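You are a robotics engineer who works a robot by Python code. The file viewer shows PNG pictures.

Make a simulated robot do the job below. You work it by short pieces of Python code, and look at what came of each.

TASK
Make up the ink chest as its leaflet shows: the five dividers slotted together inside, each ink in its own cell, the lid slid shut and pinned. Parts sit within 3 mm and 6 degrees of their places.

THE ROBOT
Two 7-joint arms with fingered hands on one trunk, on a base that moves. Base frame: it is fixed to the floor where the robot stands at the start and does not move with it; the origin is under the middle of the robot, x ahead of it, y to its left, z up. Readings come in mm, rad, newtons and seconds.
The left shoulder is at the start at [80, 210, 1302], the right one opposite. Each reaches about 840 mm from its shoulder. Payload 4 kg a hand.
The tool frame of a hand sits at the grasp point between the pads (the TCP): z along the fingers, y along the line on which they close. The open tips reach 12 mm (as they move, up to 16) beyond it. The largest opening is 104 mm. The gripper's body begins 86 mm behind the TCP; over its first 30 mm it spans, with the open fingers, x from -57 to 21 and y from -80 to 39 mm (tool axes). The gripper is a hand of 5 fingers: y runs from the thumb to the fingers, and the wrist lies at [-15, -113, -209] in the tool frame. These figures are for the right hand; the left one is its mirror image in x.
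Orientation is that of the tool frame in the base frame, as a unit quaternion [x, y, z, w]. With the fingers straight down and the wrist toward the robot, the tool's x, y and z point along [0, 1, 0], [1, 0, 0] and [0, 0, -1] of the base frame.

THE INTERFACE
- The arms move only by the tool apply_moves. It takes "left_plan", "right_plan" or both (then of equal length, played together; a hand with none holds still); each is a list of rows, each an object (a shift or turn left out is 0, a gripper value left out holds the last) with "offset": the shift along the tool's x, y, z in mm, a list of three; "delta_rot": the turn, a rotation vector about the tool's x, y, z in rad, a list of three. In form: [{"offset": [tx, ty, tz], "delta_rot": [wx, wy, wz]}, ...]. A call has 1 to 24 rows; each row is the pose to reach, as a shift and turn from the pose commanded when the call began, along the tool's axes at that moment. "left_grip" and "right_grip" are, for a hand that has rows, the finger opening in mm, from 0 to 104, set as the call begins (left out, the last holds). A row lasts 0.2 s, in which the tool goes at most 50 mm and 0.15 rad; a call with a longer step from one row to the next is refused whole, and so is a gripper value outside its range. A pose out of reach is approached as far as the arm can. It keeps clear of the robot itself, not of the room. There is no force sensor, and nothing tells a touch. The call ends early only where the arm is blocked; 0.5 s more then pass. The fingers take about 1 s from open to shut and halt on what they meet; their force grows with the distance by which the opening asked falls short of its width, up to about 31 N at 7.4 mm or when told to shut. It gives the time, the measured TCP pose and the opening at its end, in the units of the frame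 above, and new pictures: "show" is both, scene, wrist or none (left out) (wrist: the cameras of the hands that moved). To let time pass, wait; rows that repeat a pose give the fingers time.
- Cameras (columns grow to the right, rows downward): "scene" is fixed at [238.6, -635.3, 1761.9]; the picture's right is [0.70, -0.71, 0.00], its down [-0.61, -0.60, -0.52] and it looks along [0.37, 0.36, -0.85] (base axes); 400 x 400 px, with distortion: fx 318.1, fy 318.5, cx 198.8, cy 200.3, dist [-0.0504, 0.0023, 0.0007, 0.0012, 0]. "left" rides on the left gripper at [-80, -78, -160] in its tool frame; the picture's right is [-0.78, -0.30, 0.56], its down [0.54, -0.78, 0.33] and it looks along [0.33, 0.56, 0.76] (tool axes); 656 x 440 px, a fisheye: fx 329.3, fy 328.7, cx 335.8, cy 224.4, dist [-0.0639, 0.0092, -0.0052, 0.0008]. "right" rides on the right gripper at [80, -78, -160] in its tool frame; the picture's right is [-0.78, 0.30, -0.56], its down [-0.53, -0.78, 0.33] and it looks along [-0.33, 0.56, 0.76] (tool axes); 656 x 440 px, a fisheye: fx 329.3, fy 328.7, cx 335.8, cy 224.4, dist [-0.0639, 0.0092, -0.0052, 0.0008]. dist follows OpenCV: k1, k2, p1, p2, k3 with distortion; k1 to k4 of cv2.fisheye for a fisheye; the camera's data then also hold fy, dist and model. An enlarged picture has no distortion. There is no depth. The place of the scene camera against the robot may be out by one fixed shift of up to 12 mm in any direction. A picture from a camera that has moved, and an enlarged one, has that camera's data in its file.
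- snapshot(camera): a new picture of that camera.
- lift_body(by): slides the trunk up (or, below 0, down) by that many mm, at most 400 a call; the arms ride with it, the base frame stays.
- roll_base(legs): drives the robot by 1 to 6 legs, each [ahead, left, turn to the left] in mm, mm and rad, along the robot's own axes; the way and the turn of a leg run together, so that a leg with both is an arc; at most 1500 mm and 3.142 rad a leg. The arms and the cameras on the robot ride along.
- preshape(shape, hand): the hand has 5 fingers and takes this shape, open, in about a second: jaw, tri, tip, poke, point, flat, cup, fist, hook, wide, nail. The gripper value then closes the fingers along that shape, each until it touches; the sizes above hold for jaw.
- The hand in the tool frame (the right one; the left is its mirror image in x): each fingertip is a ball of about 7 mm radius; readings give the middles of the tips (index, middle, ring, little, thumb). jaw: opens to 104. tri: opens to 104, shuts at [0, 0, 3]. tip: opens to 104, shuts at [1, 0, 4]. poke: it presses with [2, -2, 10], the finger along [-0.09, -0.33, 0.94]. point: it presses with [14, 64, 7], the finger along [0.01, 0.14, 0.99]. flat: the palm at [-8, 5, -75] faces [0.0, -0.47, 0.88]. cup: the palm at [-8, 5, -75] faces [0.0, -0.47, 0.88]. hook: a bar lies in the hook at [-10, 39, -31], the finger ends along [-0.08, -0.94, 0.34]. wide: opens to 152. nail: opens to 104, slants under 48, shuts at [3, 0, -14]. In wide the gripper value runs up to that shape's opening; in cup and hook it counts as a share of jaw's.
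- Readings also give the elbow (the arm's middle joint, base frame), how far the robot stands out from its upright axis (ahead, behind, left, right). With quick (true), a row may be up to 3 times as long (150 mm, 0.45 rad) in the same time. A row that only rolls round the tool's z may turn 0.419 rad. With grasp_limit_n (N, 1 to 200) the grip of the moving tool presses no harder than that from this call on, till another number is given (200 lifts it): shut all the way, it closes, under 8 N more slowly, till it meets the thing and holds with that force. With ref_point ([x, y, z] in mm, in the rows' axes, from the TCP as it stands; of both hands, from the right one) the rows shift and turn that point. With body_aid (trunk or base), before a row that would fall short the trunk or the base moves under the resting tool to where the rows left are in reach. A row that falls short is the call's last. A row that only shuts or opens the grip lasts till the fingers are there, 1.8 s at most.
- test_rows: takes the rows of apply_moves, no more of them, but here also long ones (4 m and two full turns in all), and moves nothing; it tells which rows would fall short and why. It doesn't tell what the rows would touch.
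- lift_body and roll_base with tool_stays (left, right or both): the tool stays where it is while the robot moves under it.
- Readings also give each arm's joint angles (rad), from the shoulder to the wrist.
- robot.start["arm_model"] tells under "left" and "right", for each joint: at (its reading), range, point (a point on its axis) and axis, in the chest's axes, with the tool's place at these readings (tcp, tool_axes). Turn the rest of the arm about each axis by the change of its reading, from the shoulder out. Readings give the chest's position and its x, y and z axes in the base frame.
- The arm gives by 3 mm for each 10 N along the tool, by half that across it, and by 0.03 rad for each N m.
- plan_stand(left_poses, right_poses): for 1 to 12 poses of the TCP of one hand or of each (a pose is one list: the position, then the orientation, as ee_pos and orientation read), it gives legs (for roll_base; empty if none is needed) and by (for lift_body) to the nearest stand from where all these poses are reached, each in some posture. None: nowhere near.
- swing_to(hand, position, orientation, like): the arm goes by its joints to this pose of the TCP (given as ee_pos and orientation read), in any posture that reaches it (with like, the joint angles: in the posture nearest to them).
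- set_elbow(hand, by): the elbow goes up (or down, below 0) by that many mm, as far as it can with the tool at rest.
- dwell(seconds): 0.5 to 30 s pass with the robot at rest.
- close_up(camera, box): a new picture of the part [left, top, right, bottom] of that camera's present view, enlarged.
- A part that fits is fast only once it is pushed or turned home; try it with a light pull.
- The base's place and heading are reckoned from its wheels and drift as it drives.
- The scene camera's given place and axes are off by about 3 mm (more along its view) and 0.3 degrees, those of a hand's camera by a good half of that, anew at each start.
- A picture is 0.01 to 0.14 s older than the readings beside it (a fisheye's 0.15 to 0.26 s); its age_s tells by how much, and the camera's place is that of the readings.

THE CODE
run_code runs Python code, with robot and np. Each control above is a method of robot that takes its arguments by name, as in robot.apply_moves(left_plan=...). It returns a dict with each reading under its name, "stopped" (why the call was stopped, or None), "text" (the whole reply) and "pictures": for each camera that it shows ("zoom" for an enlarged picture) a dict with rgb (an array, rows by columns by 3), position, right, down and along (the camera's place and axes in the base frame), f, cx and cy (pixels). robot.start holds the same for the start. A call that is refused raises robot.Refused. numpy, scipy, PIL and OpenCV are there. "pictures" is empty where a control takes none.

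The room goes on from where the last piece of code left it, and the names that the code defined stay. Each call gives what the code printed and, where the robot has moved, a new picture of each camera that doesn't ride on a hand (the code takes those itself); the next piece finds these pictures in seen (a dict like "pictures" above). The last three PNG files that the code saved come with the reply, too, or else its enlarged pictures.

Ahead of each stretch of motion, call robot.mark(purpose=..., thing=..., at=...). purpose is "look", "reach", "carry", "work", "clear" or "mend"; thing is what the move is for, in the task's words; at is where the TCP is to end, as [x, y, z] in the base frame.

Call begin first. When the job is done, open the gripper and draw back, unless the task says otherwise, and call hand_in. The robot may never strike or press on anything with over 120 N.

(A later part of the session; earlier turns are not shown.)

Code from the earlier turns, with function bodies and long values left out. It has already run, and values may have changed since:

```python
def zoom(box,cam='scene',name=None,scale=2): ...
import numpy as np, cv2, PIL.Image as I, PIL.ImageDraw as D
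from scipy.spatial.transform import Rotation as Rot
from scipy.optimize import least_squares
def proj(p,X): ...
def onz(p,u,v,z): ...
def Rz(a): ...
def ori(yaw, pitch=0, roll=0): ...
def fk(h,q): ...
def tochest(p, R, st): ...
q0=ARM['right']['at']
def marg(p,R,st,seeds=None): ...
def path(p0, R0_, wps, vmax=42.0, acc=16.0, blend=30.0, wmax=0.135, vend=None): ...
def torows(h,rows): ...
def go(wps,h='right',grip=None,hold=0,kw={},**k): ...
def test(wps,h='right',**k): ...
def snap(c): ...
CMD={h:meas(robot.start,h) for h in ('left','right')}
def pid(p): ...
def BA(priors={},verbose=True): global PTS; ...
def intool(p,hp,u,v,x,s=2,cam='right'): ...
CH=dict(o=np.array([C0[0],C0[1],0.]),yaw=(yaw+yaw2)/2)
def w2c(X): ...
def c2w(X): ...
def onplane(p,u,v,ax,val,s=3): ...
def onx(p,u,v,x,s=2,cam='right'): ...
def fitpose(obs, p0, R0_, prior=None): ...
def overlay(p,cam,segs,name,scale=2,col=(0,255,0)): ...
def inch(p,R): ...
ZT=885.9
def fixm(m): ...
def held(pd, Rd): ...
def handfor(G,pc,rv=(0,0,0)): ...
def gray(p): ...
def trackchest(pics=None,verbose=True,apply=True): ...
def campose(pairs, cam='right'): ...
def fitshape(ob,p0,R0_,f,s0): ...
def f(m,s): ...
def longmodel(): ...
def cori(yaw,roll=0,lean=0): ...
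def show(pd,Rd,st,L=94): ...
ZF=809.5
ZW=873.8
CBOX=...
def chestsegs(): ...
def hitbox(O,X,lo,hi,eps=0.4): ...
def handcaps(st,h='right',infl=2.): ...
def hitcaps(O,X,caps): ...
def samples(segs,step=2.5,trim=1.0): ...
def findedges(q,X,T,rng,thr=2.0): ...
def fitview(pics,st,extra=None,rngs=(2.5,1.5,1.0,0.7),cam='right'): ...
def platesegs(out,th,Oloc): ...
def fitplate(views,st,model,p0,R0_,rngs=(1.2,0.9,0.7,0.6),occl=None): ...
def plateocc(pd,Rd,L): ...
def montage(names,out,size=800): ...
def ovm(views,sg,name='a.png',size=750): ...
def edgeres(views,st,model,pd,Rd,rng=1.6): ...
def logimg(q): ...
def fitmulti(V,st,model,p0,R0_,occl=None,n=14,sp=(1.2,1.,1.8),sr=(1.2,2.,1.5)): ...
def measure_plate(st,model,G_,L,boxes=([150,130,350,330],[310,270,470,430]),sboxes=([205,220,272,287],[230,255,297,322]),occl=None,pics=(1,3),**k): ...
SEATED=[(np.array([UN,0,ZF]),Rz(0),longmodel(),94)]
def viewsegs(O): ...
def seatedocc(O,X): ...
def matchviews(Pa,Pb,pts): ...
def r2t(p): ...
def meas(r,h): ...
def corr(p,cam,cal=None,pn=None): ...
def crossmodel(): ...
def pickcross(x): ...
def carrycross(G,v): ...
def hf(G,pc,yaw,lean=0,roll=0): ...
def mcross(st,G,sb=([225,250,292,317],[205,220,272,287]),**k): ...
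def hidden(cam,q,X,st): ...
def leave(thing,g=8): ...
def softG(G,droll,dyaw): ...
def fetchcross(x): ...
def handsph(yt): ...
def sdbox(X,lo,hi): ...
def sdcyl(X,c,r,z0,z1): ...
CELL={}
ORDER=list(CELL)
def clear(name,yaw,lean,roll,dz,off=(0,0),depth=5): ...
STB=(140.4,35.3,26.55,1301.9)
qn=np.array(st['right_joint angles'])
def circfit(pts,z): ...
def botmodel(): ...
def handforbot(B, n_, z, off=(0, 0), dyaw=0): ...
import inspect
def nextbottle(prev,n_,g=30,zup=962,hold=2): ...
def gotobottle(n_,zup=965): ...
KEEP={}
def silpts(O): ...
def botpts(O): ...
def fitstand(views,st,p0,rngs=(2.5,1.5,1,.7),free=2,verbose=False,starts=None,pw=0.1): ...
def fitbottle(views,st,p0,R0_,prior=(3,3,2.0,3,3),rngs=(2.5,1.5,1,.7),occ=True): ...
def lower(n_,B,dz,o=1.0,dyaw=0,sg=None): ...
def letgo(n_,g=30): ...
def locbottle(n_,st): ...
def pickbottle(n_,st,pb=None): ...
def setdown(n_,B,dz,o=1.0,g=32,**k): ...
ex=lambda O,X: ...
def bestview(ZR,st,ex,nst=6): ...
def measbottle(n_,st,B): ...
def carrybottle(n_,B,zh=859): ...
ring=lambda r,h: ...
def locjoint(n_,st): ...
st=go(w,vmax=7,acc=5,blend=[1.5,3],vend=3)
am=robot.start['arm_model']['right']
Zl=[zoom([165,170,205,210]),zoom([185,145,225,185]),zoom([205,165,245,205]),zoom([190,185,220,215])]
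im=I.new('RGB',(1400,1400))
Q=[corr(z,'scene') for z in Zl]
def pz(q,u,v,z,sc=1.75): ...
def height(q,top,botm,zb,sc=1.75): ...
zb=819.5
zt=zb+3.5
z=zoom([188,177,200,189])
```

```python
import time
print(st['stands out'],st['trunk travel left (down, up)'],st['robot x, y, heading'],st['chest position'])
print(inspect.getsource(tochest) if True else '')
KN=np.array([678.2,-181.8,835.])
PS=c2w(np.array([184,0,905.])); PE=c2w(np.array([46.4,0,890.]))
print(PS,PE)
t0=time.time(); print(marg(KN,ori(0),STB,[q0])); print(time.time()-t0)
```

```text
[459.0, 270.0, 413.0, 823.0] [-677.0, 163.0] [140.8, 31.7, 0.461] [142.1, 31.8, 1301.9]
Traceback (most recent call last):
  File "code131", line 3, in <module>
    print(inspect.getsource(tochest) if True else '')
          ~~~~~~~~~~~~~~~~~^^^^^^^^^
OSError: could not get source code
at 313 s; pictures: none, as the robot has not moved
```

```python
KN=np.array([678.2,-181.8,835.])
PS=c2w(np.array([184,0,905.])); PE=c2w(np.array([46.4,0,890.]))
print(PS,PE,q0,qn)
t0=time.time(); print(marg(KN,ori(0),STB,[q0])); print(time.time()-t0)
print(fk('right',np.array(st['right_joint angles'])))
print(tochest(*CMD['right'],STB))
import os; print(os.cpu_count())
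print(robot.start['arm_model']['left'])
print(robot.start['stands out'], robot.start['chest axes'], st['chest axes'])
```

```text
[ 733.8 -599.6  905. ] [ 608.7 -542.3  890. ] [ 0.4  0.3  0.3  2.3  0.4 -2.  -0.5] [ 0.5  0.6  1.1  1.2 -1.1 -1.2  1.2]
(0.9103160792425002, array([-0.5, -0. ,  1.2,  1.7,  0.2, -1. , -0.3]))
0.03902482986450195
(array([ 105.2, -766.4, -413.5]), array([[ 0.9,  0.5,  0. ],
       [ 0.5, -0.9, -0. ],
       [ 0. ,  0. , -1. ]]), array([[  76.8, -208.8,   70.5],
       [  77. , -208.8,    0.5],
       [ 100.9, -269.5,  -61.6],
       [ 169.4, -397.8, -214.4],
       [ 119.8, -481.3, -201.1],
       [  38.2, -668.1, -206.9],
       [  57.8, -706.7, -261.8]]), array([[ 0. , -0. , -1. ],
       [-0.9, -0.4, -0. ],
       [ 0.3, -0.7, -0.7],
       [-0.7,  0.3, -0.6],
       [-0.4, -0.9, -0. ],
       [-0.8,  0.4, -0.5],
       [ 0.3, -0.6, -0.8]]))
(array([ 105.9, -767.6, -414.9]), array([[ 0.9,  0.5,  0. ],
       [ 0.5, -0.9, -0. ],
       [-0. ,  0. , -1. ]]))
2
{'at': [-0.45902, 0.89832, -0.07697, 1.52053, -0.25569, -1.83434, 0.38327], 'range': [[-1.8675, 1.8675], [-1.15192, 2.16421], [-2.56563, 2.56563], [0.03491, 2.56563], [-2.86234, 2.86234], [-2.00713, 2.00713], [-3.00197, 3.00197]], 'point': [[76.8, 211.2, 70.1], [77.0, 211.2, 0.1], [140.2, 179.9, -55.8], [277.4, 113.9, -201.9], [317.2, 85.9, -116.7], [430.6, 12.4, 36.1], [472.9, 12.3, -19.6]], 'axis': [[-0.0023, 0.0009, 1.0], [-0.4431, -0.8965, -0.0002], [-0.7027, 0.3471, 0.621], [-0.4845, -0.8727, -0.0604], [-0.5556, 0.3604, -0.7493], [-0.2978, -0.9277, -0.2253], [-0.6047, 0.0007, 0.7965]], 'slides': [False, False, False, False, False, False, False], 'tcp': [544.8, -2.8, -172.7], 'tool_axes': [[-0.0001, 1.0, -0.0009], [1.0, 0.0001, 0.0036], [0.0036, -0.0009, -1.0]]}
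[626.0, 270.0, 295.0, 395.0] [[1.0, 0.0, -0.0023], [0.0, 1.0, 0.0009], [0.0023, -0.0009, 1.0]] [[0.8946, 0.4469, -0.0016], [-0.4469, 0.8946, 0.0014], [0.002, -0.0005, 1.0]]
at 313 s; pictures: none, as the robot has not moved
```

```python
AM={h:robot.start['arm_model'][h] for h in ('left','right')}
def bfk(h,Q):
    m=AM[h]; at=np.array(m['at']); P=np.array(m['point']); A=np.array(m['axis']); A=A/np.linalg.norm(A,axis=1)[:,None]
    N=len(Q); R=np.tile(np.eye(3),(N,1,1)); t=np.zeros((N,3)); ps=[];as_=[]
    for j in range(7):
        ps.append(R@P[j]+t); as_.append(R@A[j]); th=Q[:,j]-at[j]; a=A[j]; K=np.array([[0,-a[2],a[1]],[a[2],0,-a[0]],[-a[1],a[0],0]])
        Rj=np.eye(3)+np.sin(th)[:,None,None]*K+(1-np.cos(th))[:,None,None]*(K@K); tj=P[j]-Rj@P[j]
        t=np.einsum('nij,nj->ni',R,tj)+t; R=R@Rj
    return R@np.array(m['tcp'])+t,R@np.array(m['tool_axes']).T,np.stack(ps,1),np.stack(as_,1)
def bik(h,Pt,Rt,Q,it=50):
    rg=np.array(AM[h]['range']); lo,hi=rg[:,0],rg[:,1]; Q=Q.copy()
    for i in range(it):
        p,R,ps,as_=bfk(h,Q); E=Rt@R.transpose(0,2,1); w=Rot.from_matrix(E).as_rotvec(); e=np.c_[(Pt-p)/300,w]
        n=np.linalg.norm(e,axis=1); e=e*np.minimum(1,0.5/np.maximum(n,1e-9))[:,None]
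        J=np.concatenate([np.cross(as_,p[:,None]-ps)/300,as_],2).transpose(0,2,1)
        Ji=J.transpose(0,2,1)@np.linalg.inv(J@J.transpose(0,2,1)+(0.01 if i<it-12 else 1e-4)*np.eye(6))
        g=np.exp(-(Q-lo)/0.2)-np.exp(-(hi-Q)/0.2); g=g/np.maximum(np.abs(g).max(1),0.05)[:,None]*(0.15 if i<it-8 else 0)
        dq=np.einsum('nij,nj->ni',Ji,e)+g-np.einsum('nij,nj->ni',Ji@J,g); Q=np.clip(Q+dq,lo,hi)
    p,R,ps,as_=bfk(h,Q); err=np.linalg.norm(Pt-p,axis=1)+100*np.linalg.norm(Rot.from_matrix(Rt@R.transpose(0,2,1)).as_rotvec(),axis=1)
    return Q,np.where(err<1.5,np.minimum(Q-lo,hi-Q).min(1),-1),ps
def scan(h,poses,stands,ns=5):
    rg=np.array(AM[h]['range']); rs=np.random.RandomState(0); Pt=[];Rt=[]
    for s_ in stands:
        for p,R in poses: a_,b_=tochest(p,R,s_); Pt.append(a_);Rt.append(b_ if isinstance(b_,np.ndarray) else b_.as_matrix())
    Pt=np.repeat(np.array(Pt),ns,0);Rt=np.repeat(np.array(Rt),ns,0)
    S0=np.array([[0.3,0.5,0.8,1.3,0,-1.2,0],[0.3,0.8,0.8,1.2,-1,-1.5,1.5],[0.8,0.8,0.7,1.2,1,-1.5,-1.5],[-0.3,0.8,1.5,1.4,-2,-1.2,2.3],[-0.3,0.5,1.5,1.4,2,-1.2,-2.3]])
    if h=='left': S0=S0*np.array([-1,1,-1,1,-1,1,-1])
    Q,m,ps=bik(h,Pt,Rt,np.tile(S0[:ns],(len(Pt)//ns,1)))
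    m=m.reshape(len(stands),len(poses),ns); i=m.argmax(2); return m.max(2),np.take_along_axis(Q.reshape(len(stands),len(poses),ns,7),i[...,None,None],2)[:,:,0]
yaws=np.arange(-180,180,15)
stands=[STB,(140,-150,0,1302),(140,-300,0,1302),(200,-300,0,1302),(200,-300,0,1420),(200,-200,26,1302),(200,-350,26,1302),(200,-350,26,1420),(200,-350,50,1420),(200,-500,26,1420),(200,-100,-20,1420)]
t0=time.time()
for nm,P_ in (('knob',KN),('start',PS),('end',PE)):
    m,_=scan('right',[(P_,ori(y_)) for y_ in yaws],stands); print(nm,' '*22+''.join('%5d'%y_ for y_ in yaws))
    for s_,row in zip(stands,m): print('%-26s'%str(tuple(int(v) for v in s_)),''.join('%5s'%('.' if v<0 else '%d'%(v*100)) for v in row))
print(time.time()-t0)
```

```text
knob                        -180 -165 -150 -135 -120 -105  -90  -75  -60  -45  -30  -15    0   15   30   45   60   75   90  105  120  135  150  165
(140, 35, 26, 1301)           27   41   49   58   68   78   87   93   91   84   90   88   91   86   72   60   43   34   28   24   20   16   14   16
(140, -150, 0, 1302)           .    .    .    .    .    .   18   51   74   74   81   91  100  105  103   95   86   78   70   46    7    .    .    .
(140, -300, 0, 1302)           .    .    .    .    .    .    .    .    .    .   42   64   78   86   88   84   75   59   33    .    .    .    .    .
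(200, -300, 0, 1302)           .    .    .    .    .    .    .    .   17   51   67   76   87   98  106  108  103   93   78   57   27    .    .    .
(200, -300, 0, 1420)           .    .    .    .    .    .    .    .    .    .    .   30   50   61   65   62   53   36    .    .    .    .    .    .
(200, -200, 26, 1302)         25   24   26   40   47   55   65   75   64   56   54   70   86   83   83   87   79   64   51   42   37   35   32   28
(200, -350, 26, 1302)          .    .    .    .    .    .   22   48   66   74   66   68   78   90   99  101   97   87   77   71   68   61   48   23
(200, -350, 26, 1420)          .    .    .    .    .    .    .    .    .   24   52   70   83   92   96   97   92   84   71   53   26    .    .    .
(200, -350, 50, 1420)         11    .    .    .    .   19   39   57   73   87   82   89  105  110  107  108  112  111   93   78   69   64   50   32
(200, -500, 26, 1420)          .    .    .    .    .    .    .    .    .    .    .    .    .    .   10   21   17    .    .    .    .    .    .    .
(200, -100, -20, 1420)         .    .    .    .    .    .    .    .    .   37   57   69   75   76   71   60   42    7    .    .    .    .    .    .
start                        -180 -165 -150 -135 -120 -105  -90  -75  -60  -45  -30  -15    0   15   30   45   60   75   90  105  120  135  150  165
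(140, 35, 26, 1301)            .    .    .    .    .    .   26   45   52   50   39   10    .    .    .    .    .    .    .    .    .    .    .    .
(140, -150, 0, 1302)           .    .    .    .    .   38   65   83   96  103  104   97   84   77   57   25    .    .    .    .    .    .    .    .
(140, -300, 0, 1302)           .    .    .    .   19   53   76   94  106  112  108  103   93   77   71   68   62   44    .    .    .    .    .    .
(200, -300, 0, 1302)           .   11   30   43   57   71   88   95  103  105   99   93   76   69   63   58   54   47   37   26   18    .    .    .
(200, -300, 0, 1420)           .    .    .    .   26   54   75   92  104  113  118  118  113  102   89   78   66   42    2    .    .    .    .    .
(200, -200, 26, 1302)         29   41   53   66   79   93   99  103   96   93   77   68   57   46   36   28   22   17   12    7    5    4    1   20
(200, -350, 26, 1302)         32   39   48   58   68   78   88   92   82   76   72   72   75   69   59   50   25   19   16   16   17   17   16   23
(200, -350, 26, 1420)         19   41   53   63   73   83   92   99   97   99  105  105  108   95   77   62   51   43   37   33   30   28   20    1
(200, -350, 50, 1420)         46   54   64   73   82   90   95   90   97  100  100  103  100   80   68   58   49   42   19   16   16   18    9   25
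(200, -500, 26, 1420)         16   13   33   50   59   69   78   88   92   78   91  104  102  104  104   87   71   59   50   44   39   34   30   29
(200, -100, -20, 1420)         .    .    .    .    .    .    .    .   28   40   42   34   10    .    .    .    .    .    .    .    .    .    .    .
end                        -180 -165 -150 -135 -120 -105  -90  -75  -60  -45  -30  -15    0   15   30   45   60   75   90  105  120  135  150  165
(140, 35, 26, 1301)            .    7   47   72   91  105  115  112   99   92   78   66   56   48   40    .    .    .    .    .    .    .    .    .
(140, -150, 0, 1302)          28   38   49   61   74   85   95  101   97   92   91   79   70   60   51   44   39   33   25   17   10    7    6   17
(140, -300, 0, 1302)          26   34   42   51   62   72   83   76   68   65   73   77   79   73   61   50   42   38   36   32   27   21   18   16
(200, -300, 0, 1302)          37   43   50   58   67   76   64   57   53   59   61   59   61   65   59   42   29   20   17   21   33   39   38   36
(200, -300, 0, 1420)          24   42   55   62   71   79   65   57   76   99   96   94   96  101   98   74   59   48   41   37   35   33   33   32
(200, -200, 26, 1302)         52   60   67   75   77   72   63   59   55   53   55   59   66   69   61   52   43    .    .    2   17   33   40   46
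(200, -350, 26, 1302)         46   51   56   62   63   60   54   43   50   44   40   39   41   45   52   60   59   52    .    .    8   21   40   50
(200, -350, 26, 1420)         47   54   59   63   63   57   43   66   80   74   68   66   68   73   81   84   77   69   61   15    9    9   20   33
(200, -350, 50, 1420)         56   59   59   55   45   46   62   73   64   58   56   58   63   69   75   73   66   59   53   47   41   30   43   53
(200, -500, 26, 1420)         25   35   40   53   58   65   63   50   40   53   81   83   76   73   75   81   89   79   67   43   29   23   20   20
(200, -100, -20, 1420)         .    .    .   22   52   73   89  101  110  114  115  111  103   92   77   57   30    .    .    .    .    .    .    .
2.713352680206299
at 313 s; pictures: none, as the robot has not moved
```

```python
trackchest(apply=False); CH['o'][:2]=[566.63,-522.95]; CH['yaw']=-24.635
# lid frame: origin at the middle of the back (leading) edge, bottom face; axes as the chest's when shut
LL,LW,LT,LK=160.,98.,4.,123.
def lidpose(ub,th,z=ZW,v=0,yaw=0,roll=0):
    return c2w(np.array([ub,v,z])),Rz(CH['yaw']+yaw)*Rot.from_euler('y',-th,degrees=True)*Rot.from_euler('x',roll,degrees=True)
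L0=(np.array([678.2+LK,-181.8,819.6]),Rz(180.0))
Rp=ori(-180); HL=(L0[1].inv().apply(np.array([678.2,-181.8,835.5])-L0[0]),L0[1].inv()*Rp)   # hand in lid frame
def handforlid(L,HL): return L[0]+L[1].apply(HL[0]),L[1]*HL[1]
p0,R0_=CMD['right']
seq=[([p0[0],p0[1],950],R0_),([610,-450,950],ori(-85)),([650,-300,950],ori(-135)),([678,-182,930],ori(-179.9)),([678,-182,835.5],ori(-179.9)),([678,-182,950],ori(-179.9)),
     ([660,-300,980],ori(-130)),([660,-450,980],ori(-75)),handforlid(lidpose(60,15,920),HL),handforlid(lidpose(80,15,878),HL),handforlid(lidpose(60,10),HL),handforlid(lidpose(30,0),HL),handforlid(lidpose(-77,0),HL)]
rows=torows('right',[(np.array(a_,float),b_) for a_,b_ in seq])
try:
    r=robot.test_rows(right_plan=rows); print(r['text'])
except Exception as e: print(e)
m,Qs=scan('right',[(np.array(a_,float),b_) for a_,b_ in seq],[STB]); 
for a_,b_,c_ in zip(seq,m[0],Qs[0]): print(np.round(a_[0]),round(b_,2),c_)
```

```text
chest [566.63, -522.93, -24.65] moved [0.1 0.1] -0.04 n 7 rms 0.13
every row is in reach
right fingertips at the last pose, as now bent (base frame): [[634.0, -546.0, 884.0], [627.0, -561.0, 884.0], [593.0, -564.0, 944.0], [587.0, -574.0, 950.0], [588.0, -535.0, 885.0]]
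[ 578. -604.  950.] 0.77 [ 1.1  1.   1.3  1.1 -0.4 -1.2 -1.1]
[ 610 -450  950] 0.95 [ 0.2  0.9  1.5  1.6 -1.  -1.   0.2]
[ 650 -300  950] 0.64 [-0.   1.2  1.7  1.3 -1.9 -1.4  1.6]
[ 678 -182  930] 0.3 [ 0.1  1.4  2.   0.9 -2.  -1.7  2.6]
[ 678. -182.  836.] 0.28 [ 0.2  1.1  1.8  0.7 -1.8 -1.7  2.7]
[ 678 -182  950] 0.28 [ 0.1  1.5  2.   1.  -2.1 -1.7  2.6]
[ 660 -300  980] 0.64 [-0.   1.3  1.6  1.4 -2.  -1.4  1.5]
[ 660 -450  980] 0.99 [ 0.3  1.   1.4  1.5 -1.  -1.   0. ]
[ 725. -596.  967.] 0.8 [ 1.1  1.   1.1  0.9 -0.1 -1.  -1.2]
[ 744. -604.  925.] 0.6 [ 1.2  1.   0.8  0.6  0.2 -0.9 -1.1]
[ 729. -597.  911.] 0.6 [ 1.2  1.   1.   0.6 -0.1 -0.9 -1.1]
[ 706. -587.  890.] 0.54 [ 1.2  1.   1.   0.6 -0.3 -1.  -1. ]
[ 608. -542.  890.] 0.74 [ 1.   0.8  1.2  1.1 -0.1 -1.3 -1.2]
at 313 s; pictures: scene, 604_zoom.png, 605_zoom.png
```

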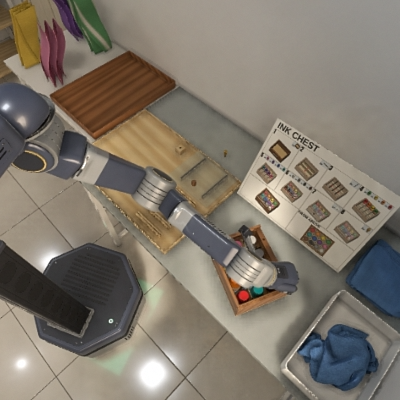

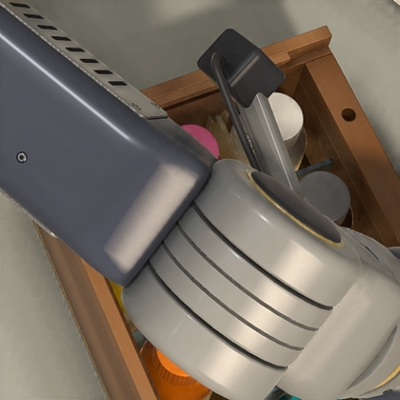

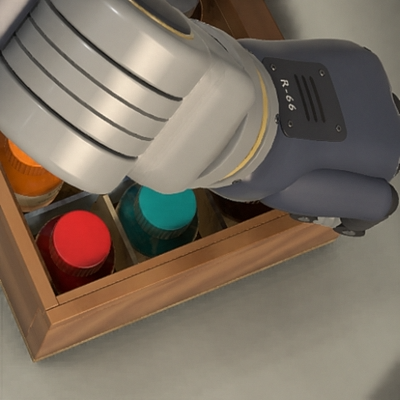

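```python
p0,R0_=CMD['right']
w=[([p0[0],p0[1],935],R0_),([615,-440,950],ori(-85)),([655,-285,945],ori(-133)),([678.2,-183,915],ori(-170)),([678.2,-181.8,864],ori(-180))]
rows=path(p0,R0_,w,blend=[20,40,40,25],wmax=0.145,vend=6); print(len(rows)); print(test(w,blend=[20,40,40,25],wmax=0.145,vend=6).split('\n')[0])
robot.mark(purpose='reach',thing='lid',at=[678.2,-181.8,835.5])
st=go(w,blend=[20,40,40,25],wmax=0.145,vend=6); print(st['right_elbow'],st['right_joint angles'])
z=zoom([190,200,310,330],'scene','s.png',2); trackchest()
p=snap('right'); I.fromarray(p['rgb']).save('r.png')
Zk=zoom([260,230,380,350],'right','k.png',1)
```

```text
21
every row is in reach
t 317.2 right pos [ 678.1 -181.3  863.9] err [-0.1  0.5 -0.1] rot err(mrad) [-0.   5.7 -0. ] gap 29.8 stopped None
[549.1, -12.4, 1162.2] [0.124, 1.087, 1.553, 0.796, -1.511, -1.824, 2.639]
chest [566.6, -522.95, -24.63] moved [-0. -0.] 0.01 n 12 rms 0.11
at 317 s; pictures: scene, s.png, r.png, k.png
```

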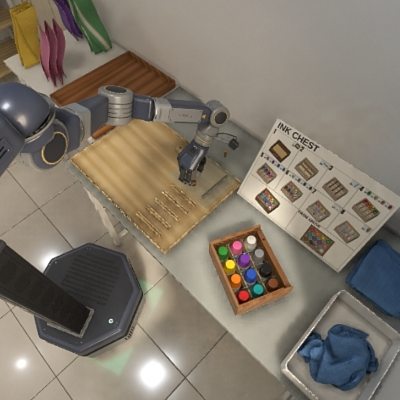

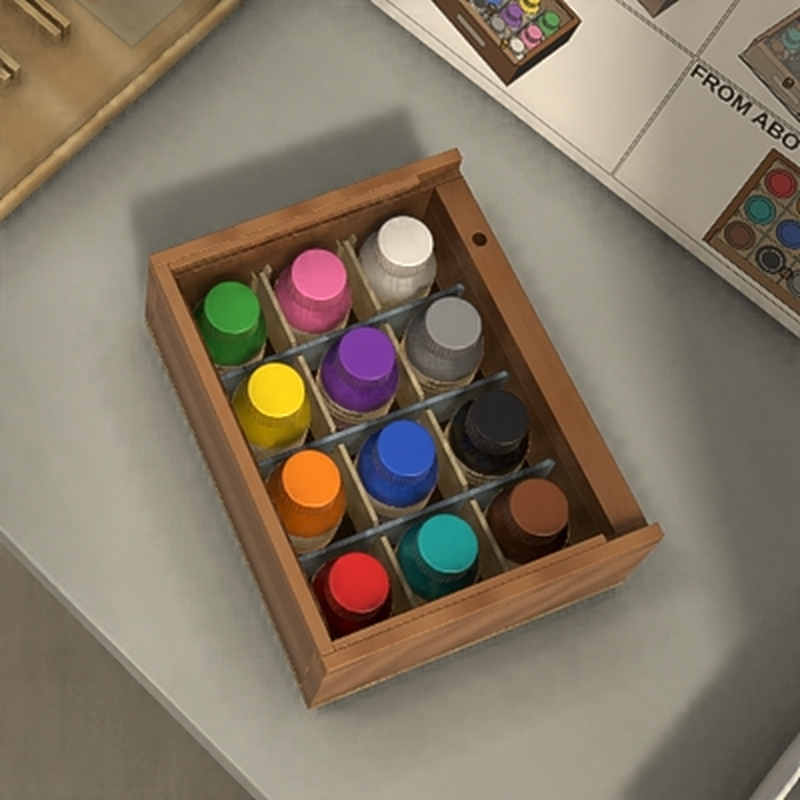

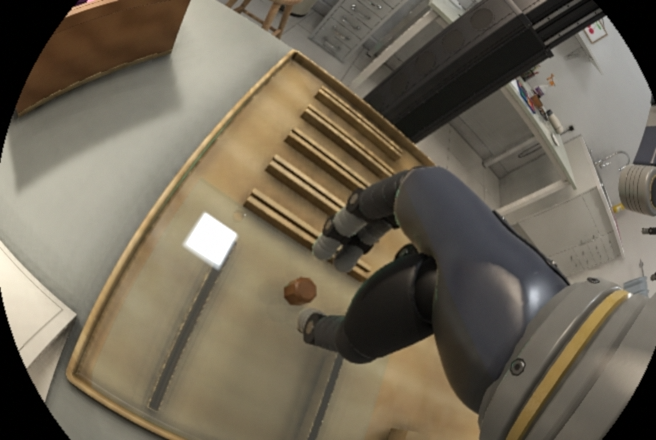

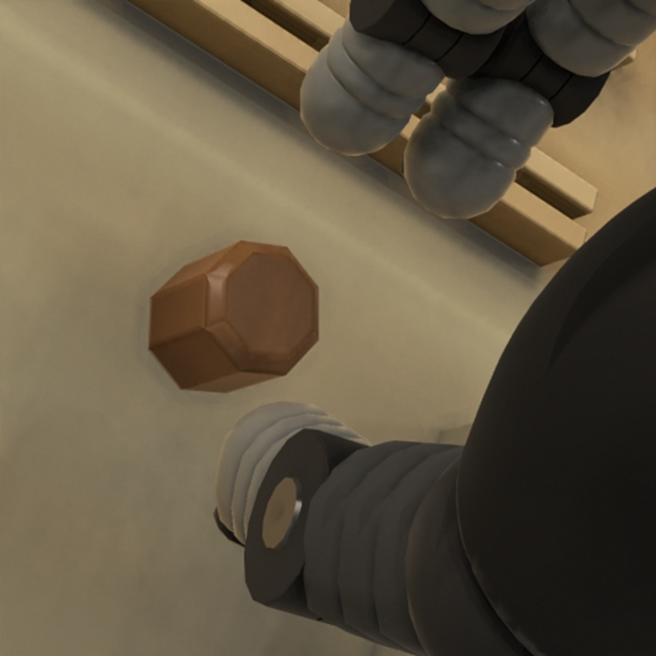

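```python
ZS=[zoom([205,220,272,287]),zoom([230,255,297,322])]
sg=[c2w(np.r_[c_,ZF])+ring(13.6,60.5) for c_ in CELL.values()]
ovm([('scene',ZS[0]),('scene',ZS[1])],sg,'a.png',700)
ZK=[zoom([275,265,325,315],'right'),zoom([183,171,205,193])]
ZL=[zoom([150,150,270,270],'right'),zoom([55,320,175,440],'right'),zoom([320,320,440,440],'right')]
im=I.new('RGB',(1400,700))
for i_,z in enumerate(ZK): im.paste(I.fromarray(z['rgb']).resize((700,700),I.LANCZOS),(700*i_,0))
im.save('k.png')
im=I.new('RGB',(1968,656))
for i_,z in enumerate(ZL): im.paste(I.fromarray(z['rgb']),(656*i_,0))
im.save('l.png')
```

```text
at 317 s; pictures: a.png, k.png, l.png
```

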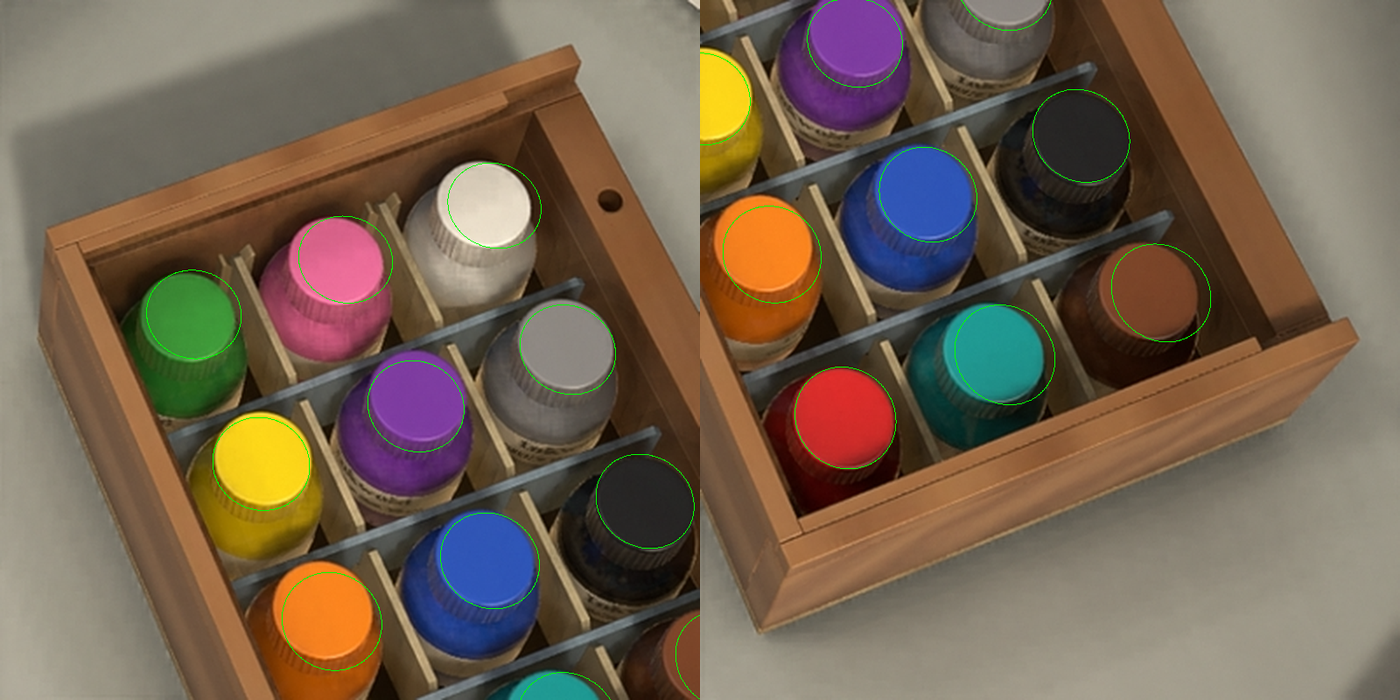

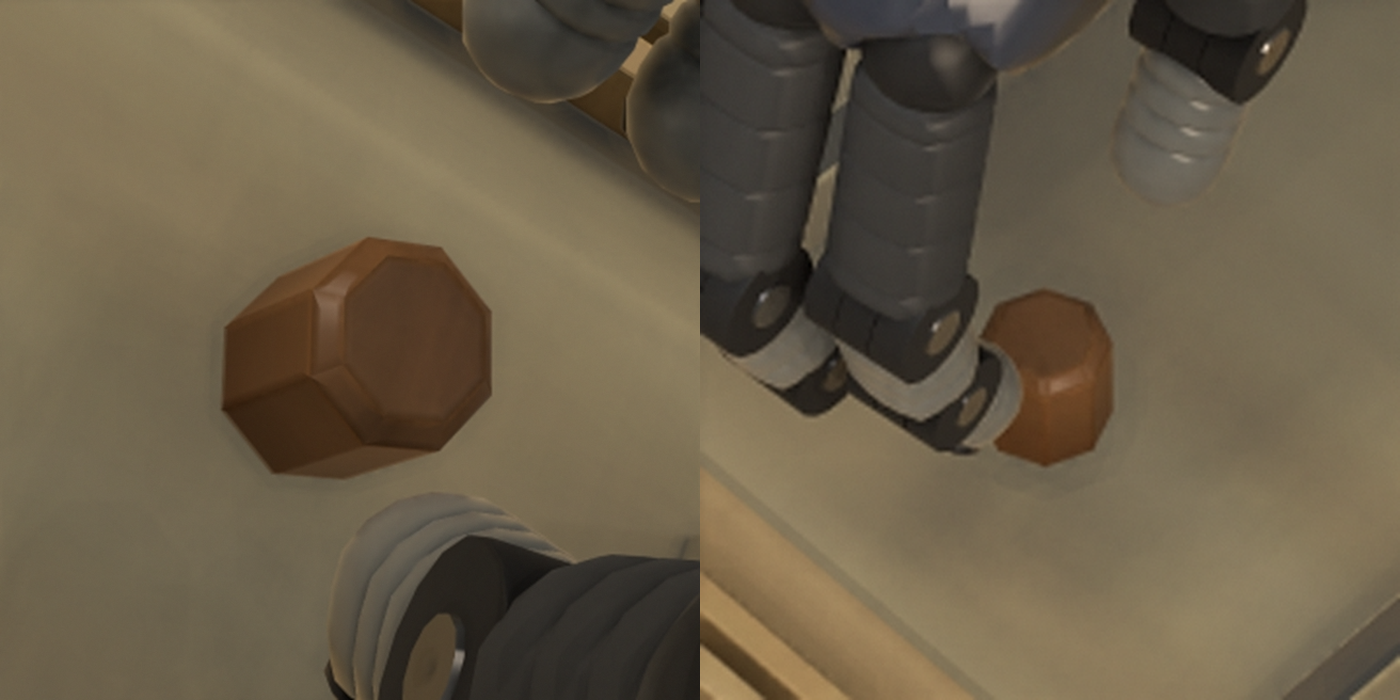

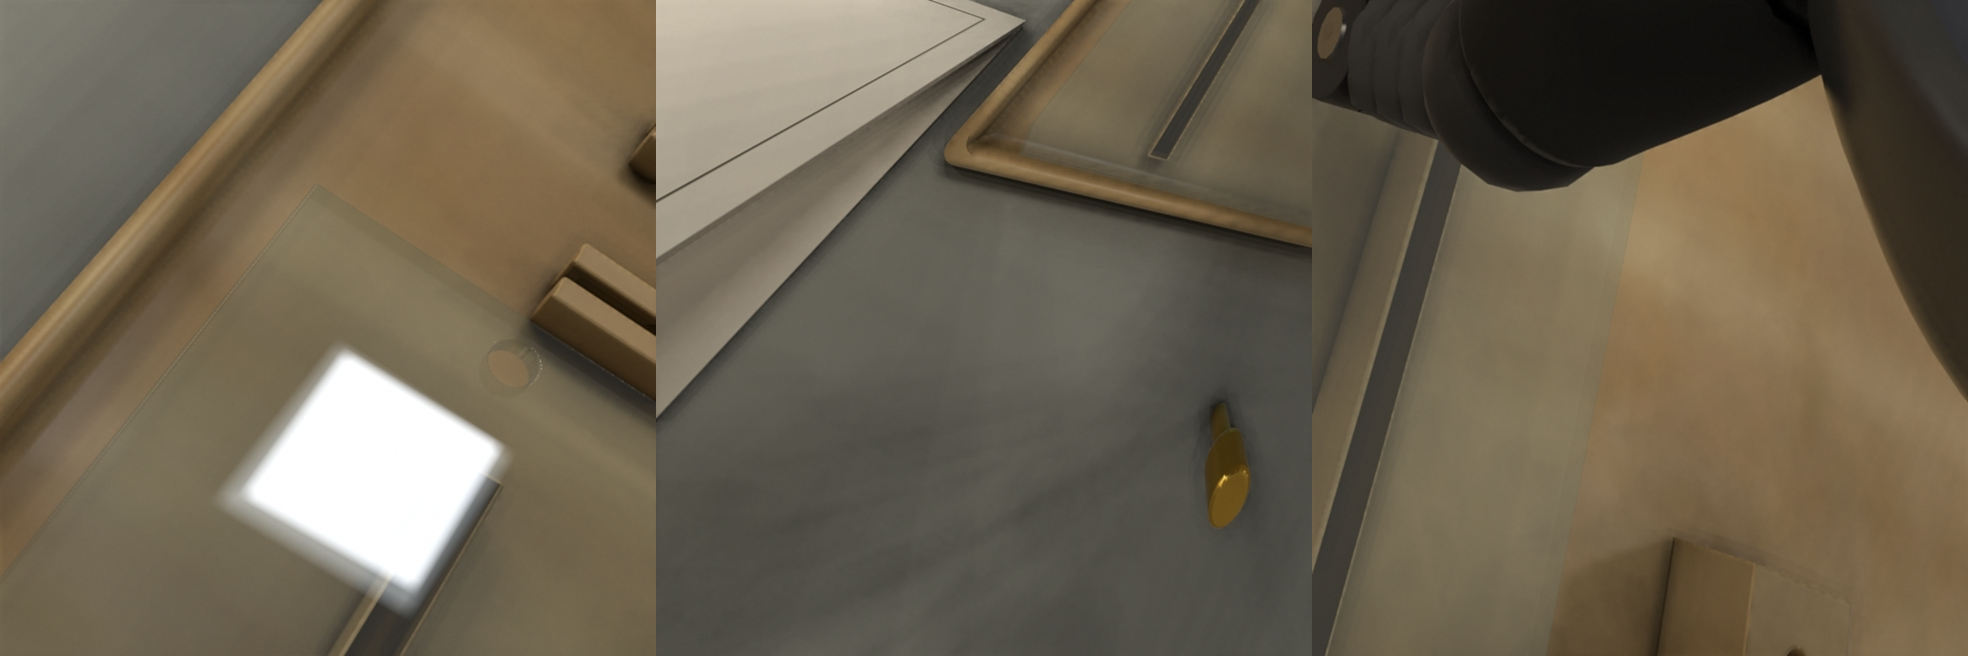

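```python
SQ=corr(seen['scene'],'scene')
def capoffs(show='a.png',ztop=ZF+60.5):
    out={}; im=I.new('RGB',(1600,1200))
    for i_,nm in enumerate(ORDER):
        c_=c2w(np.r_[CELL[nm],ztop]); uv=proj(SQ,c_[None]).ravel(); z=zoom([uv[0]-12,uv[1]-12,uv[0]+12,uv[1]+12]); q=corr(z,'scene')
        aa=np.linspace(0,2*np.pi,90,endpoint=False); N=np.c_[np.cos(aa),np.sin(aa),0*aa]; T=np.c_[-np.sin(aa),np.cos(aa),0*aa]; best=None
        for s0 in [(0,0),(2,2),(-2,2),(2,-2),(-2,-2)]:
            x=np.r_[s0,13.4].astype(float)
            for rng in (1.8,1.2,0.8,0.6):
                f_=lambda x:c_+np.r_[x[:2],0]+N*x[2]
                ok,u_,n,sc,w_=findedges(q,f_(x),T,rng)
                rf=lambda x:(((proj(q,f_(x))-u_)*n).sum(1)/sc)
                x=least_squares(lambda x:np.r_[(rf(x)*w_)[ok]/0.2,(x[2]-13.4)/0.05],x,loss='cauchy').x
            s_=float((np.exp(-0.5*(rf(x)/0.25)**2)*w_)[ok].sum())
            if best is None or s_>best[0]: best=(s_,x)
        d=Rz(-CH['yaw']).apply(np.r_[best[1][:2],0])[:2]; out[nm]=d; print('%-7s du %5.1f dv %5.1f  |%.1f| r %.1f score %.0f'%(nm,*d,np.linalg.norm(d),best[1][2],best[0]))
        ovm([('scene',z)],[c_+np.r_[best[1][:2],0]+ring(best[1][2],0)]+[(c2w(s_),(0,255,255)) for s_ in viewsegs(q['position'])],'t.png',400)
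        im.paste(I.open('t.png'),(400*(i_//4),0) if False else (400*(i_%4),400*(i_//4)))
    im.save(show); return out
OFF=capoffs()
print(SEATED)
```

```text
du  -0.3 dv  -0.9  |1.0| r 13.5 score 69
brown   du  -3.1 dv   1.6  |3.4| r 13.5 score 80
[(array([-26.8,   0. , 809.5]), Rotation.from_matrix(array([[1., 0., 0.],
                            [0., 1., 0.],
                            [0., 0., 1.]])), [array([[ -1.3,  94. ,   2. ],
       [ -1.3,  94. ,  38. ],
       [ -1.3,  91.8,  40. ],
       [ -1.3,  52.7,  40. ],
       [ -1.3,  49.8,  36. ],
       [ -1.3,  49.8,  20. ],
       [ -1.3,  46.2,  20. ],
       [ -1.3,  46.2,  36. ],
       [ -1.3,  43.3,  40. ],
       [ -1.3,   4.7,  40. ],
       [ -1.3,   1.8,  36. ],
       [ -1.3,   1.8,  20. ],
       [ -1.3,  -1.8,  20. ],
       [ -1.3,  -1.8,  36. ],
       [ -1.3,  -4.7,  40. ],
       [ -1.3, -43.3,  40. ],
       [ -1.3, -46.2,  36. ],
       [ -1.3, -46.2,  20. ],
       [ -1.3, -49.8,  20. ],
       [ -1.3, -49.8,  36. ],
       [ -1.3, -52.7,  40. ],
       [ -1.3, -91.8,  40. ],
       [ -1.3, -94. ,  38. ],
       [ -1.3, -94. ,   2. ],
       [ -1.3, -92. ,   0. ],
       [ -1.3,  92. ,   0. ],
       [ -1.3,  94. ,   2. ]]), array([[  1.3,  94. ,   2. ],
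       [  1.3,  94. ,  38. ],
       [  1.3,  91.8,  40. ],
       [  1.3,  52.7,  40. ],
       [  1.3,  49.8,  36. ],
       [  1.3,  49.8,  20. ],
       [  1.3,  46.2,  20. ],
       [  1.3,  46.2,  36. ],
       [  1.3,  43.3,  40. ],
       [  1.3,   4.7,  40. ],
       [  1.3,   1.8,  36. ],
       [  1.3,   1.8,  20. ],
       [  1.3,  -1.8,  20. ],
       [  1.3,  -1.8,  36. ],
       [  1.3,  -4.7,  40. ],
       [  1.3, -43.3,  40. ],
       [  1.3, -46.2,  36. ],
       [  1.3, -46.2,  20. ],
       [  1.3, -49.8,  20. ],
       [  1.3, -49.8,  36. ],
       [  1.3, -52.7,  40. ],
       [  1.3, -91.8,  40. ],
       [  1.3, -94. ,  38. ],
       [  1.3, -94. ,   2. ],
       [  1.3, -92. ,   0. ],
       [  1.3,  92. ,   0. ],
       [  1.3,  94. ,   2. ]])], 94), (array([ 21.2,   0. , 809.5]), Rotation.from_matrix(array([[1., 0., 0.],
                            [0., 1., 0.],
                            [0., 0., 1.]])), [array([[ -1.3,  94. ,   2. ],
       [ -1.3,  94. ,  38. ],
       [ -1.3,  91.8,  40. ],
       [ -1.3,  52.7,  40. ],
       [ -1.3,  49.8,  36. ],
       [ -1.3,  49.8,  20. ],
       [ -1.3,  46.2,  20. ],
       [ -1.3,  46.2,  36. ],
       [ -1.3,  43.3,  40. ],
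       [ -1.3,   4.7,  40. ],
       [ -1.3,   1.8,  36. ],
       [ -1.3,   1.8,  20. ],
       [ -1.3,  -1.8,  20. ],
       [ -1.3,  -1.8,  36. ],
       [ -1.3,  -4.7,  40. ],
       [ -1.3, -43.3,  40. ],
       [ -1.3, -46.2,  36. ],
       [ -1.3, -46.2,  20. ],
       [ -1.3, -49.8,  20. ],
       [ -1.3, -49.8,  36. ],
       [ -1.3, -52.7,  40. ],
       [ -1.3, -91.8,  40. ],
       [ -1.3, -94. ,  38. ],
       [ -1.3, -94. ,   2. ],
       [ -1.3, -92. ,   0. ],
       [ -1.3,  92. ,   0. ],
       [ -1.3,  94. ,   2. ]]), array([[  1.3,  94. ,   2. ],
       [  1.3,  94. ,  38. ],
       [  1.3,  91.8,  40. ],
       [  1.3,  52.7,  40. ],
       [  1.3,  49.8,  36. ],
       [  1.3,  49.8,  20. ],
       [  1.3,  46.2,  20. ],
       [  1.3,  46.2,  36. ],
       [  1.3,  43.3,  40. ],
       [  1.3,   4.7,  40. ],
       [  1.3,   1.8,  36. ],
       [  1.3,   1.8,  20. ],
       [  1.3,  -1.8,  20. ],
       [  1.3,  -1.8,  36. ],
       [  1.3,  -4.7,  40. ],
       [  1.3, -43.3,  40. ],
       [  1.3, -46.2,  36. ],
       [  1.3, -46.2,  20. ],
       [  1.3, -49.8,  20. ],
       [  1.3, -49.8,  36. ],
       [  1.3, -52.7,  40. ],
       [  1.3, -91.8,  40. ],
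       [  1.3, -94. ,  38. ],
       [  1.3, -94. ,   2. ],
       [  1.3, -92. ,   0. ],
       [  1.3,  92. ,   0. ],
       [  1.3,  94. ,   2. ]])], 94), (array([ -2.8, -48. , 809.5]), Rotation.from_matrix(array([[ 0.,  1.,  0.],
                            [-1.,  0., -0.],
                            [-0.,  0.,  1.]])), [array([[ -1.3,  69.6,   2. ],
       [ -1.3,  69.6,  38. ],
       [ -1.3,  67.4,  40. ],
       [ -1.3, -67.4,  40. ],
       [ -1.3, -69.6,  38. ],
       [ -1.3, -69.6,   2. ],
       [ -1.3, -67.6,   0. ],
       [ -1.3, -28.5,   0. ],
       [ -1.3, -25.6,   4. ],
       [ -1.3, -25.6,  20. ],
       [ -1.3, -22.4,  20. ],
       [ -1.3, -22.4,   4. ],
       [ -1.3, -19.5,   0. ],
       [ -1.3,  19.5,   0. ],
       [ -1.3,  22.4,   4. ],
       [ -1.3,  22.4,  20. ],
       [ -1.3,  25.6,  20. ],
       [ -1.3,  25.6,   4. ],
       [ -1.3,  28.5,   0. ],
       [ -1.3,  67.6,   0. ],
       [ -1.3,  69.6,   2. ]]), array([[  1.3,  69.6,   2. ],
       [  1.3,  69.6,  38. ],
       [  1.3,  67.4,  40. ],
       [  1.3, -67.4,  40. ],
       [  1.3, -69.6,  38. ],
       [  1.3, -69.6,   2. ],
       [  1.3, -67.6,   0. ],
       [  1.3, -28.5,   0. ],
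       [  1.3, -25.6,   4. ],
       [  1.3, -25.6,  20. ],
       [  1.3, -22.4,  20. ],
       [  1.3, -22.4,   4. ],
       [  1.3, -19.5,   0. ],
       [  1.3,  19.5,   0. ],
       [  1.3,  22.4,   4. ],
       [  1.3,  22.4,  20. ],
       [  1.3,  25.6,  20. ],
       [  1.3,  25.6,   4. ],
       [  1.3,  28.5,   0. ],
       [  1.3,  67.6,   0. ],
       [  1.3,  69.6,   2. ]])], 69.6), (array([ -2.8,   0. , 809.5]), Rotation.from_matrix(array([[ 0.,  1.,  0.],
                            [-1.,  0., -0.],
                            [-0.,  0.,  1.]])), [array([[ -1.3,  69.6,   2. ],
       [ -1.3,  69.6,  38. ],
       [ -1.3,  67.4,  40. ],
       [ -1.3, -67.4,  40. ],
       [ -1.3, -69.6,  38. ],
       [ -1.3, -69.6,   2. ],
       [ -1.3, -67.6,   0. ],
       [ -1.3, -28.5,   0. ],
       [ -1.3, -25.6,   4. ],
       [ -1.3, -25.6,  20. ],
       [ -1.3, -22.4,  20. ],
       [ -1.3, -22.4,   4. ],
       [ -1.3, -19.5,   0. ],
       [ -1.3,  19.5,   0. ],
       [ -1.3,  22.4,   4. ],
       [ -1.3,  22.4,  20. ],
       [ -1.3,  25.6,  20. ],
       [ -1.3,  25.6,   4. ],
       [ -1.3,  28.5,   0. ],
       [ -1.3,  67.6,   0. ],
       [ -1.3,  69.6,   2. ]]), array([[  1.3,  69.6,   2. ],
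       [  1.3,  69.6,  38. ],
       [  1.3,  67.4,  40. ],
       [  1.3, -67.4,  40. ],
       [  1.3, -69.6,  38. ],
       [  1.3, -69.6,   2. ],
       [  1.3, -67.6,   0. ],
       [  1.3, -28.5,   0. ],
       [  1.3, -25.6,   4. ],
       [  1.3, -25.6,  20. ],
       [  1.3, -22.4,  20. ],
       [  1.3, -22.4,   4. ],
       [  1.3, -19.5,   0. ],
       [  1.3,  19.5,   0. ],
       [  1.3,  22.4,   4. ],
       [  1.3,  22.4,  20. ],
       [  1.3,  25.6,  20. ],
       [  1.3,  25.6,   4. ],
       [  1.3,  28.5,   0. ],
       [  1.3,  67.6,   0. ],
       [  1.3,  69.6,   2. ]])], 69.6), (array([ -2.8,  48. , 809.5]), Rotation.from_matrix(array([[ 0.,  1.,  0.],
                            [-1.,  0., -0.],
                            [-0.,  0.,  1.]])), [array([[ -1.3,  69.6,   2. ],
       [ -1.3,  69.6,  38. ],
       [ -1.3,  67.4,  40. ],
       [ -1.3, -67.4,  40. ],
       [ -1.3, -69.6,  38. ],
       [ -1.3, -69.6,   2. ],
       [ -1.3, -67.6,   0. ],
       [ -1.3, -28.5,   0. ],
       [ -1.3, -25.6,   4. ],
       [ -1.3, -25.6,  20. ],
       [ -1.3, -22.4,  20. ],
       [ -1.3, -22.4,   4. ],
       [ -1.3, -19.5,   0. ],
       [ -1.3,  19.5,   0. ],
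       [ -1.3,  22.4,   4. ],
       [ -1.3,  22.4,  20. ],
       [ -1.3,  25.6,  20. ],
       [ -1.3,  25.6,   4. ],
       [ -1.3,  28.5,   0. ],
       [ -1.3,  67.6,   0. ],
       [ -1.3,  69.6,   2. ]]), array([[  1.3,  69.6,   2. ],
       [  1.3,  69.6,  38. ],
       [  1.3,  67.4,  40. ],
       [  1.3, -67.4,  40. ],
       [  1.3, -69.6,  38. ],
       [  1.3, -69.6,   2. ],
       [  1.3, -67.6,   0. ],
       [  1.3, -28.5,   0. ],
       [  1.3, -25.6,   4. ],
       [  1.3, -25.6,  20. ],
       [  1.3, -22.4,  20. ],
       [  1.3, -22.4,   4. ],
       [  1.3, -19.5,   0. ],
       [  1.3,  19.5,   0. ],
       [  1.3,  22.4,   4. ],
       [  1.3,  22.4,  20. ],
       [  1.3,  25.6,  20. ],
       [  1.3,  25.6,   4. ],
       [  1.3,  28.5,   0. ],
       [  1.3,  67.6,   0. ],
       [  1.3,  69.6,   2. ]])], 69.6)]
at 317 s; pictures: t.png, a.png
```

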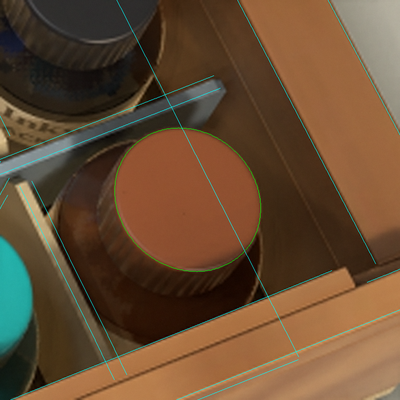

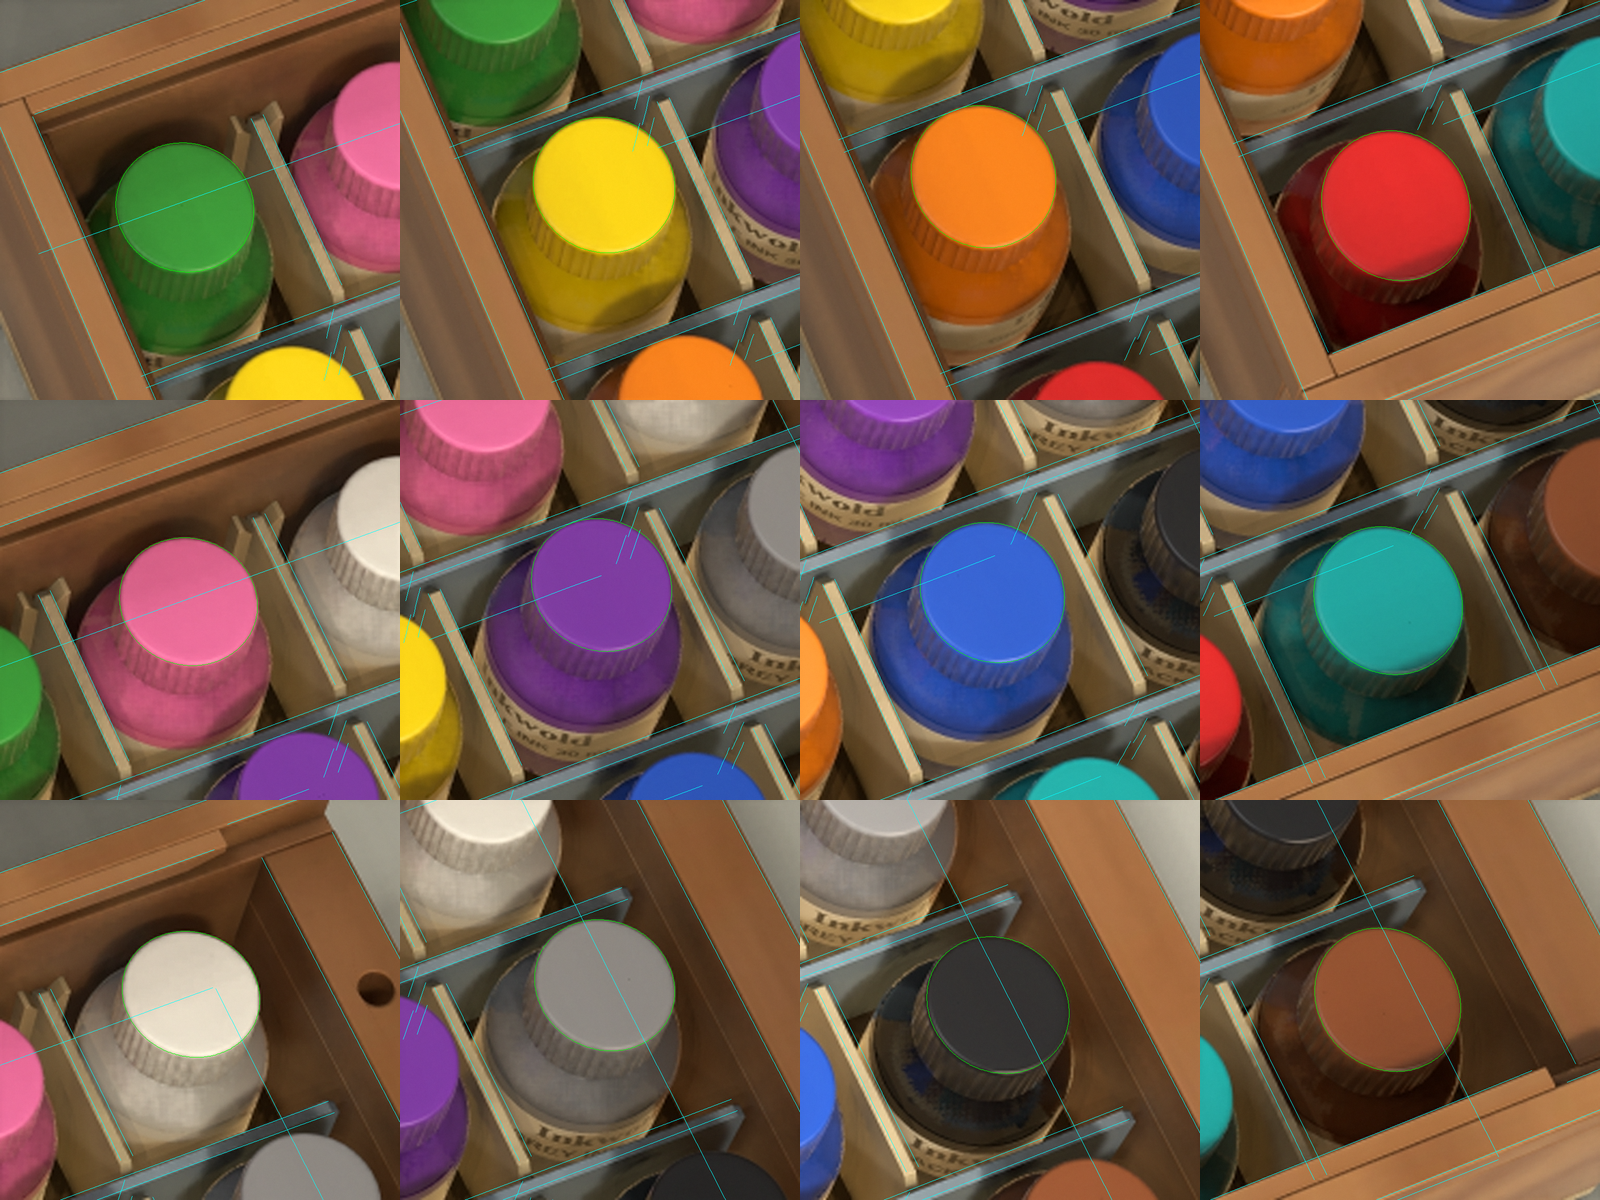

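```python
for nm in ORDER: print('%-7s du %5.1f dv %5.1f  |%.1f|'%(nm,*OFF[nm],np.linalg.norm(OFF[nm])))
print(np.mean(list(OFF.values()),0))
print(CBOX)
# edges of the chest top in the scene camera, each measured on its own
ZS=[zoom([205,235,245,275]),zoom([235,220,275,260]),zoom([260,265,300,305]),zoom([222,280,262,320]),zoom([245,245,285,285])]
def lineoff(a_,b_,nrm,pics=ZS,rng=1.3,cam='scene'):
    a_=np.array(a_,float);b_=np.array(b_,float); X=a_+np.linspace(0,1,60)[:,None]*(b_-a_); T=np.tile((c2w(b_)-c2w(a_))/np.linalg.norm(b_-a_),(60,1)); out=[]
    for z in pics:
        q=corr(z,cam); ok,u_,n,sc,w_=findedges(q,c2w(X),T,rng); r0=((proj(q,c2w(X))-u_)*n).sum(1); r1=((proj(q,c2w(X+nrm))-u_)*n).sum(1)
        out+=list((-r0/(r1-r0))[ok&(w_>0.5)])
    return (round(float(np.median(out)),2),round(float(np.std(out)),2),len(out)) if out else None
U=np.array([1.,0,0]);V=np.array([0,1.,0])
print('front inner',lineoff((67.4,-85,ZW),(67.4,85,ZW),U),'front outer',lineoff((83.4,-85,ZW),(83.4,85,ZW),U))
print('back outer',lineoff((-83.4,-85,ZT),(-83.4,85,ZT),U),'back inner',lineoff((-76.6,-85,ZT),(-76.6,85,ZT),U))
print('left outer',lineoff((-70,105,ZT),(70,105,ZT),V),'left lip',lineoff((-70,94.4,ZT),(50,94.4,ZT),V))
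print('right outer',lineoff((-70,-105,ZT),(70,-105,ZT),V),'right lip',lineoff((-70,-94.4,ZT),(50,-94.4,ZT),V))
```

```text
green   du  -2.1 dv  -0.1  |2.1|
yellow  du   1.2 dv   1.2  |1.7|
orange  du  -1.0 dv   3.8  |3.9|
red     du  -0.5 dv   0.0  |0.5|
pink    du  -3.0 dv   0.5  |3.0|
purple  du   1.9 dv   2.6  |3.2|
blue    du  -0.9 dv   1.1  |1.5|
teal    du  -2.8 dv   1.5  |3.2|
white   du  -2.8 dv   1.4  |3.1|
grey    du   0.2 dv   1.6  |1.6|
black   du  -0.3 dv  -0.9  |1.0|
brown   du  -3.1 dv   1.6  |3.4|
[-1.1  1.2]
[([-83.4, 94.4, 803], [58, 105, 885.9]), ([58, 98.5, 803], [83.4, 105, 885.9]), ([-83.4, -105, 803], [58, -94.4, 885.9]), ([58, -105, 803], [83.4, -98.5, 885.9]), ([-83.4, -105, 803], [-76.6, 105, 885.9]), ([-83.4, -105, 803], [-73, 105, 873.8]), ([67.4, -105, 803], [83.4, 105, 873.8])]
front inner (0.35, 0.1, 96) front outer (0.36, 0.11, 78)
back outer (-0.33, 0.03, 53) back inner (-0.4, 0.03, 53)
left outer (0.17, 0.18, 48) left lip (0.02, 0.12, 62)
right outer (0.19, 0.2, 60) right lip (-0.01, 0.06, 60)
at 317 s; pictures: 637_zoom.png, 638_zoom.png, 639_zoom.png
```

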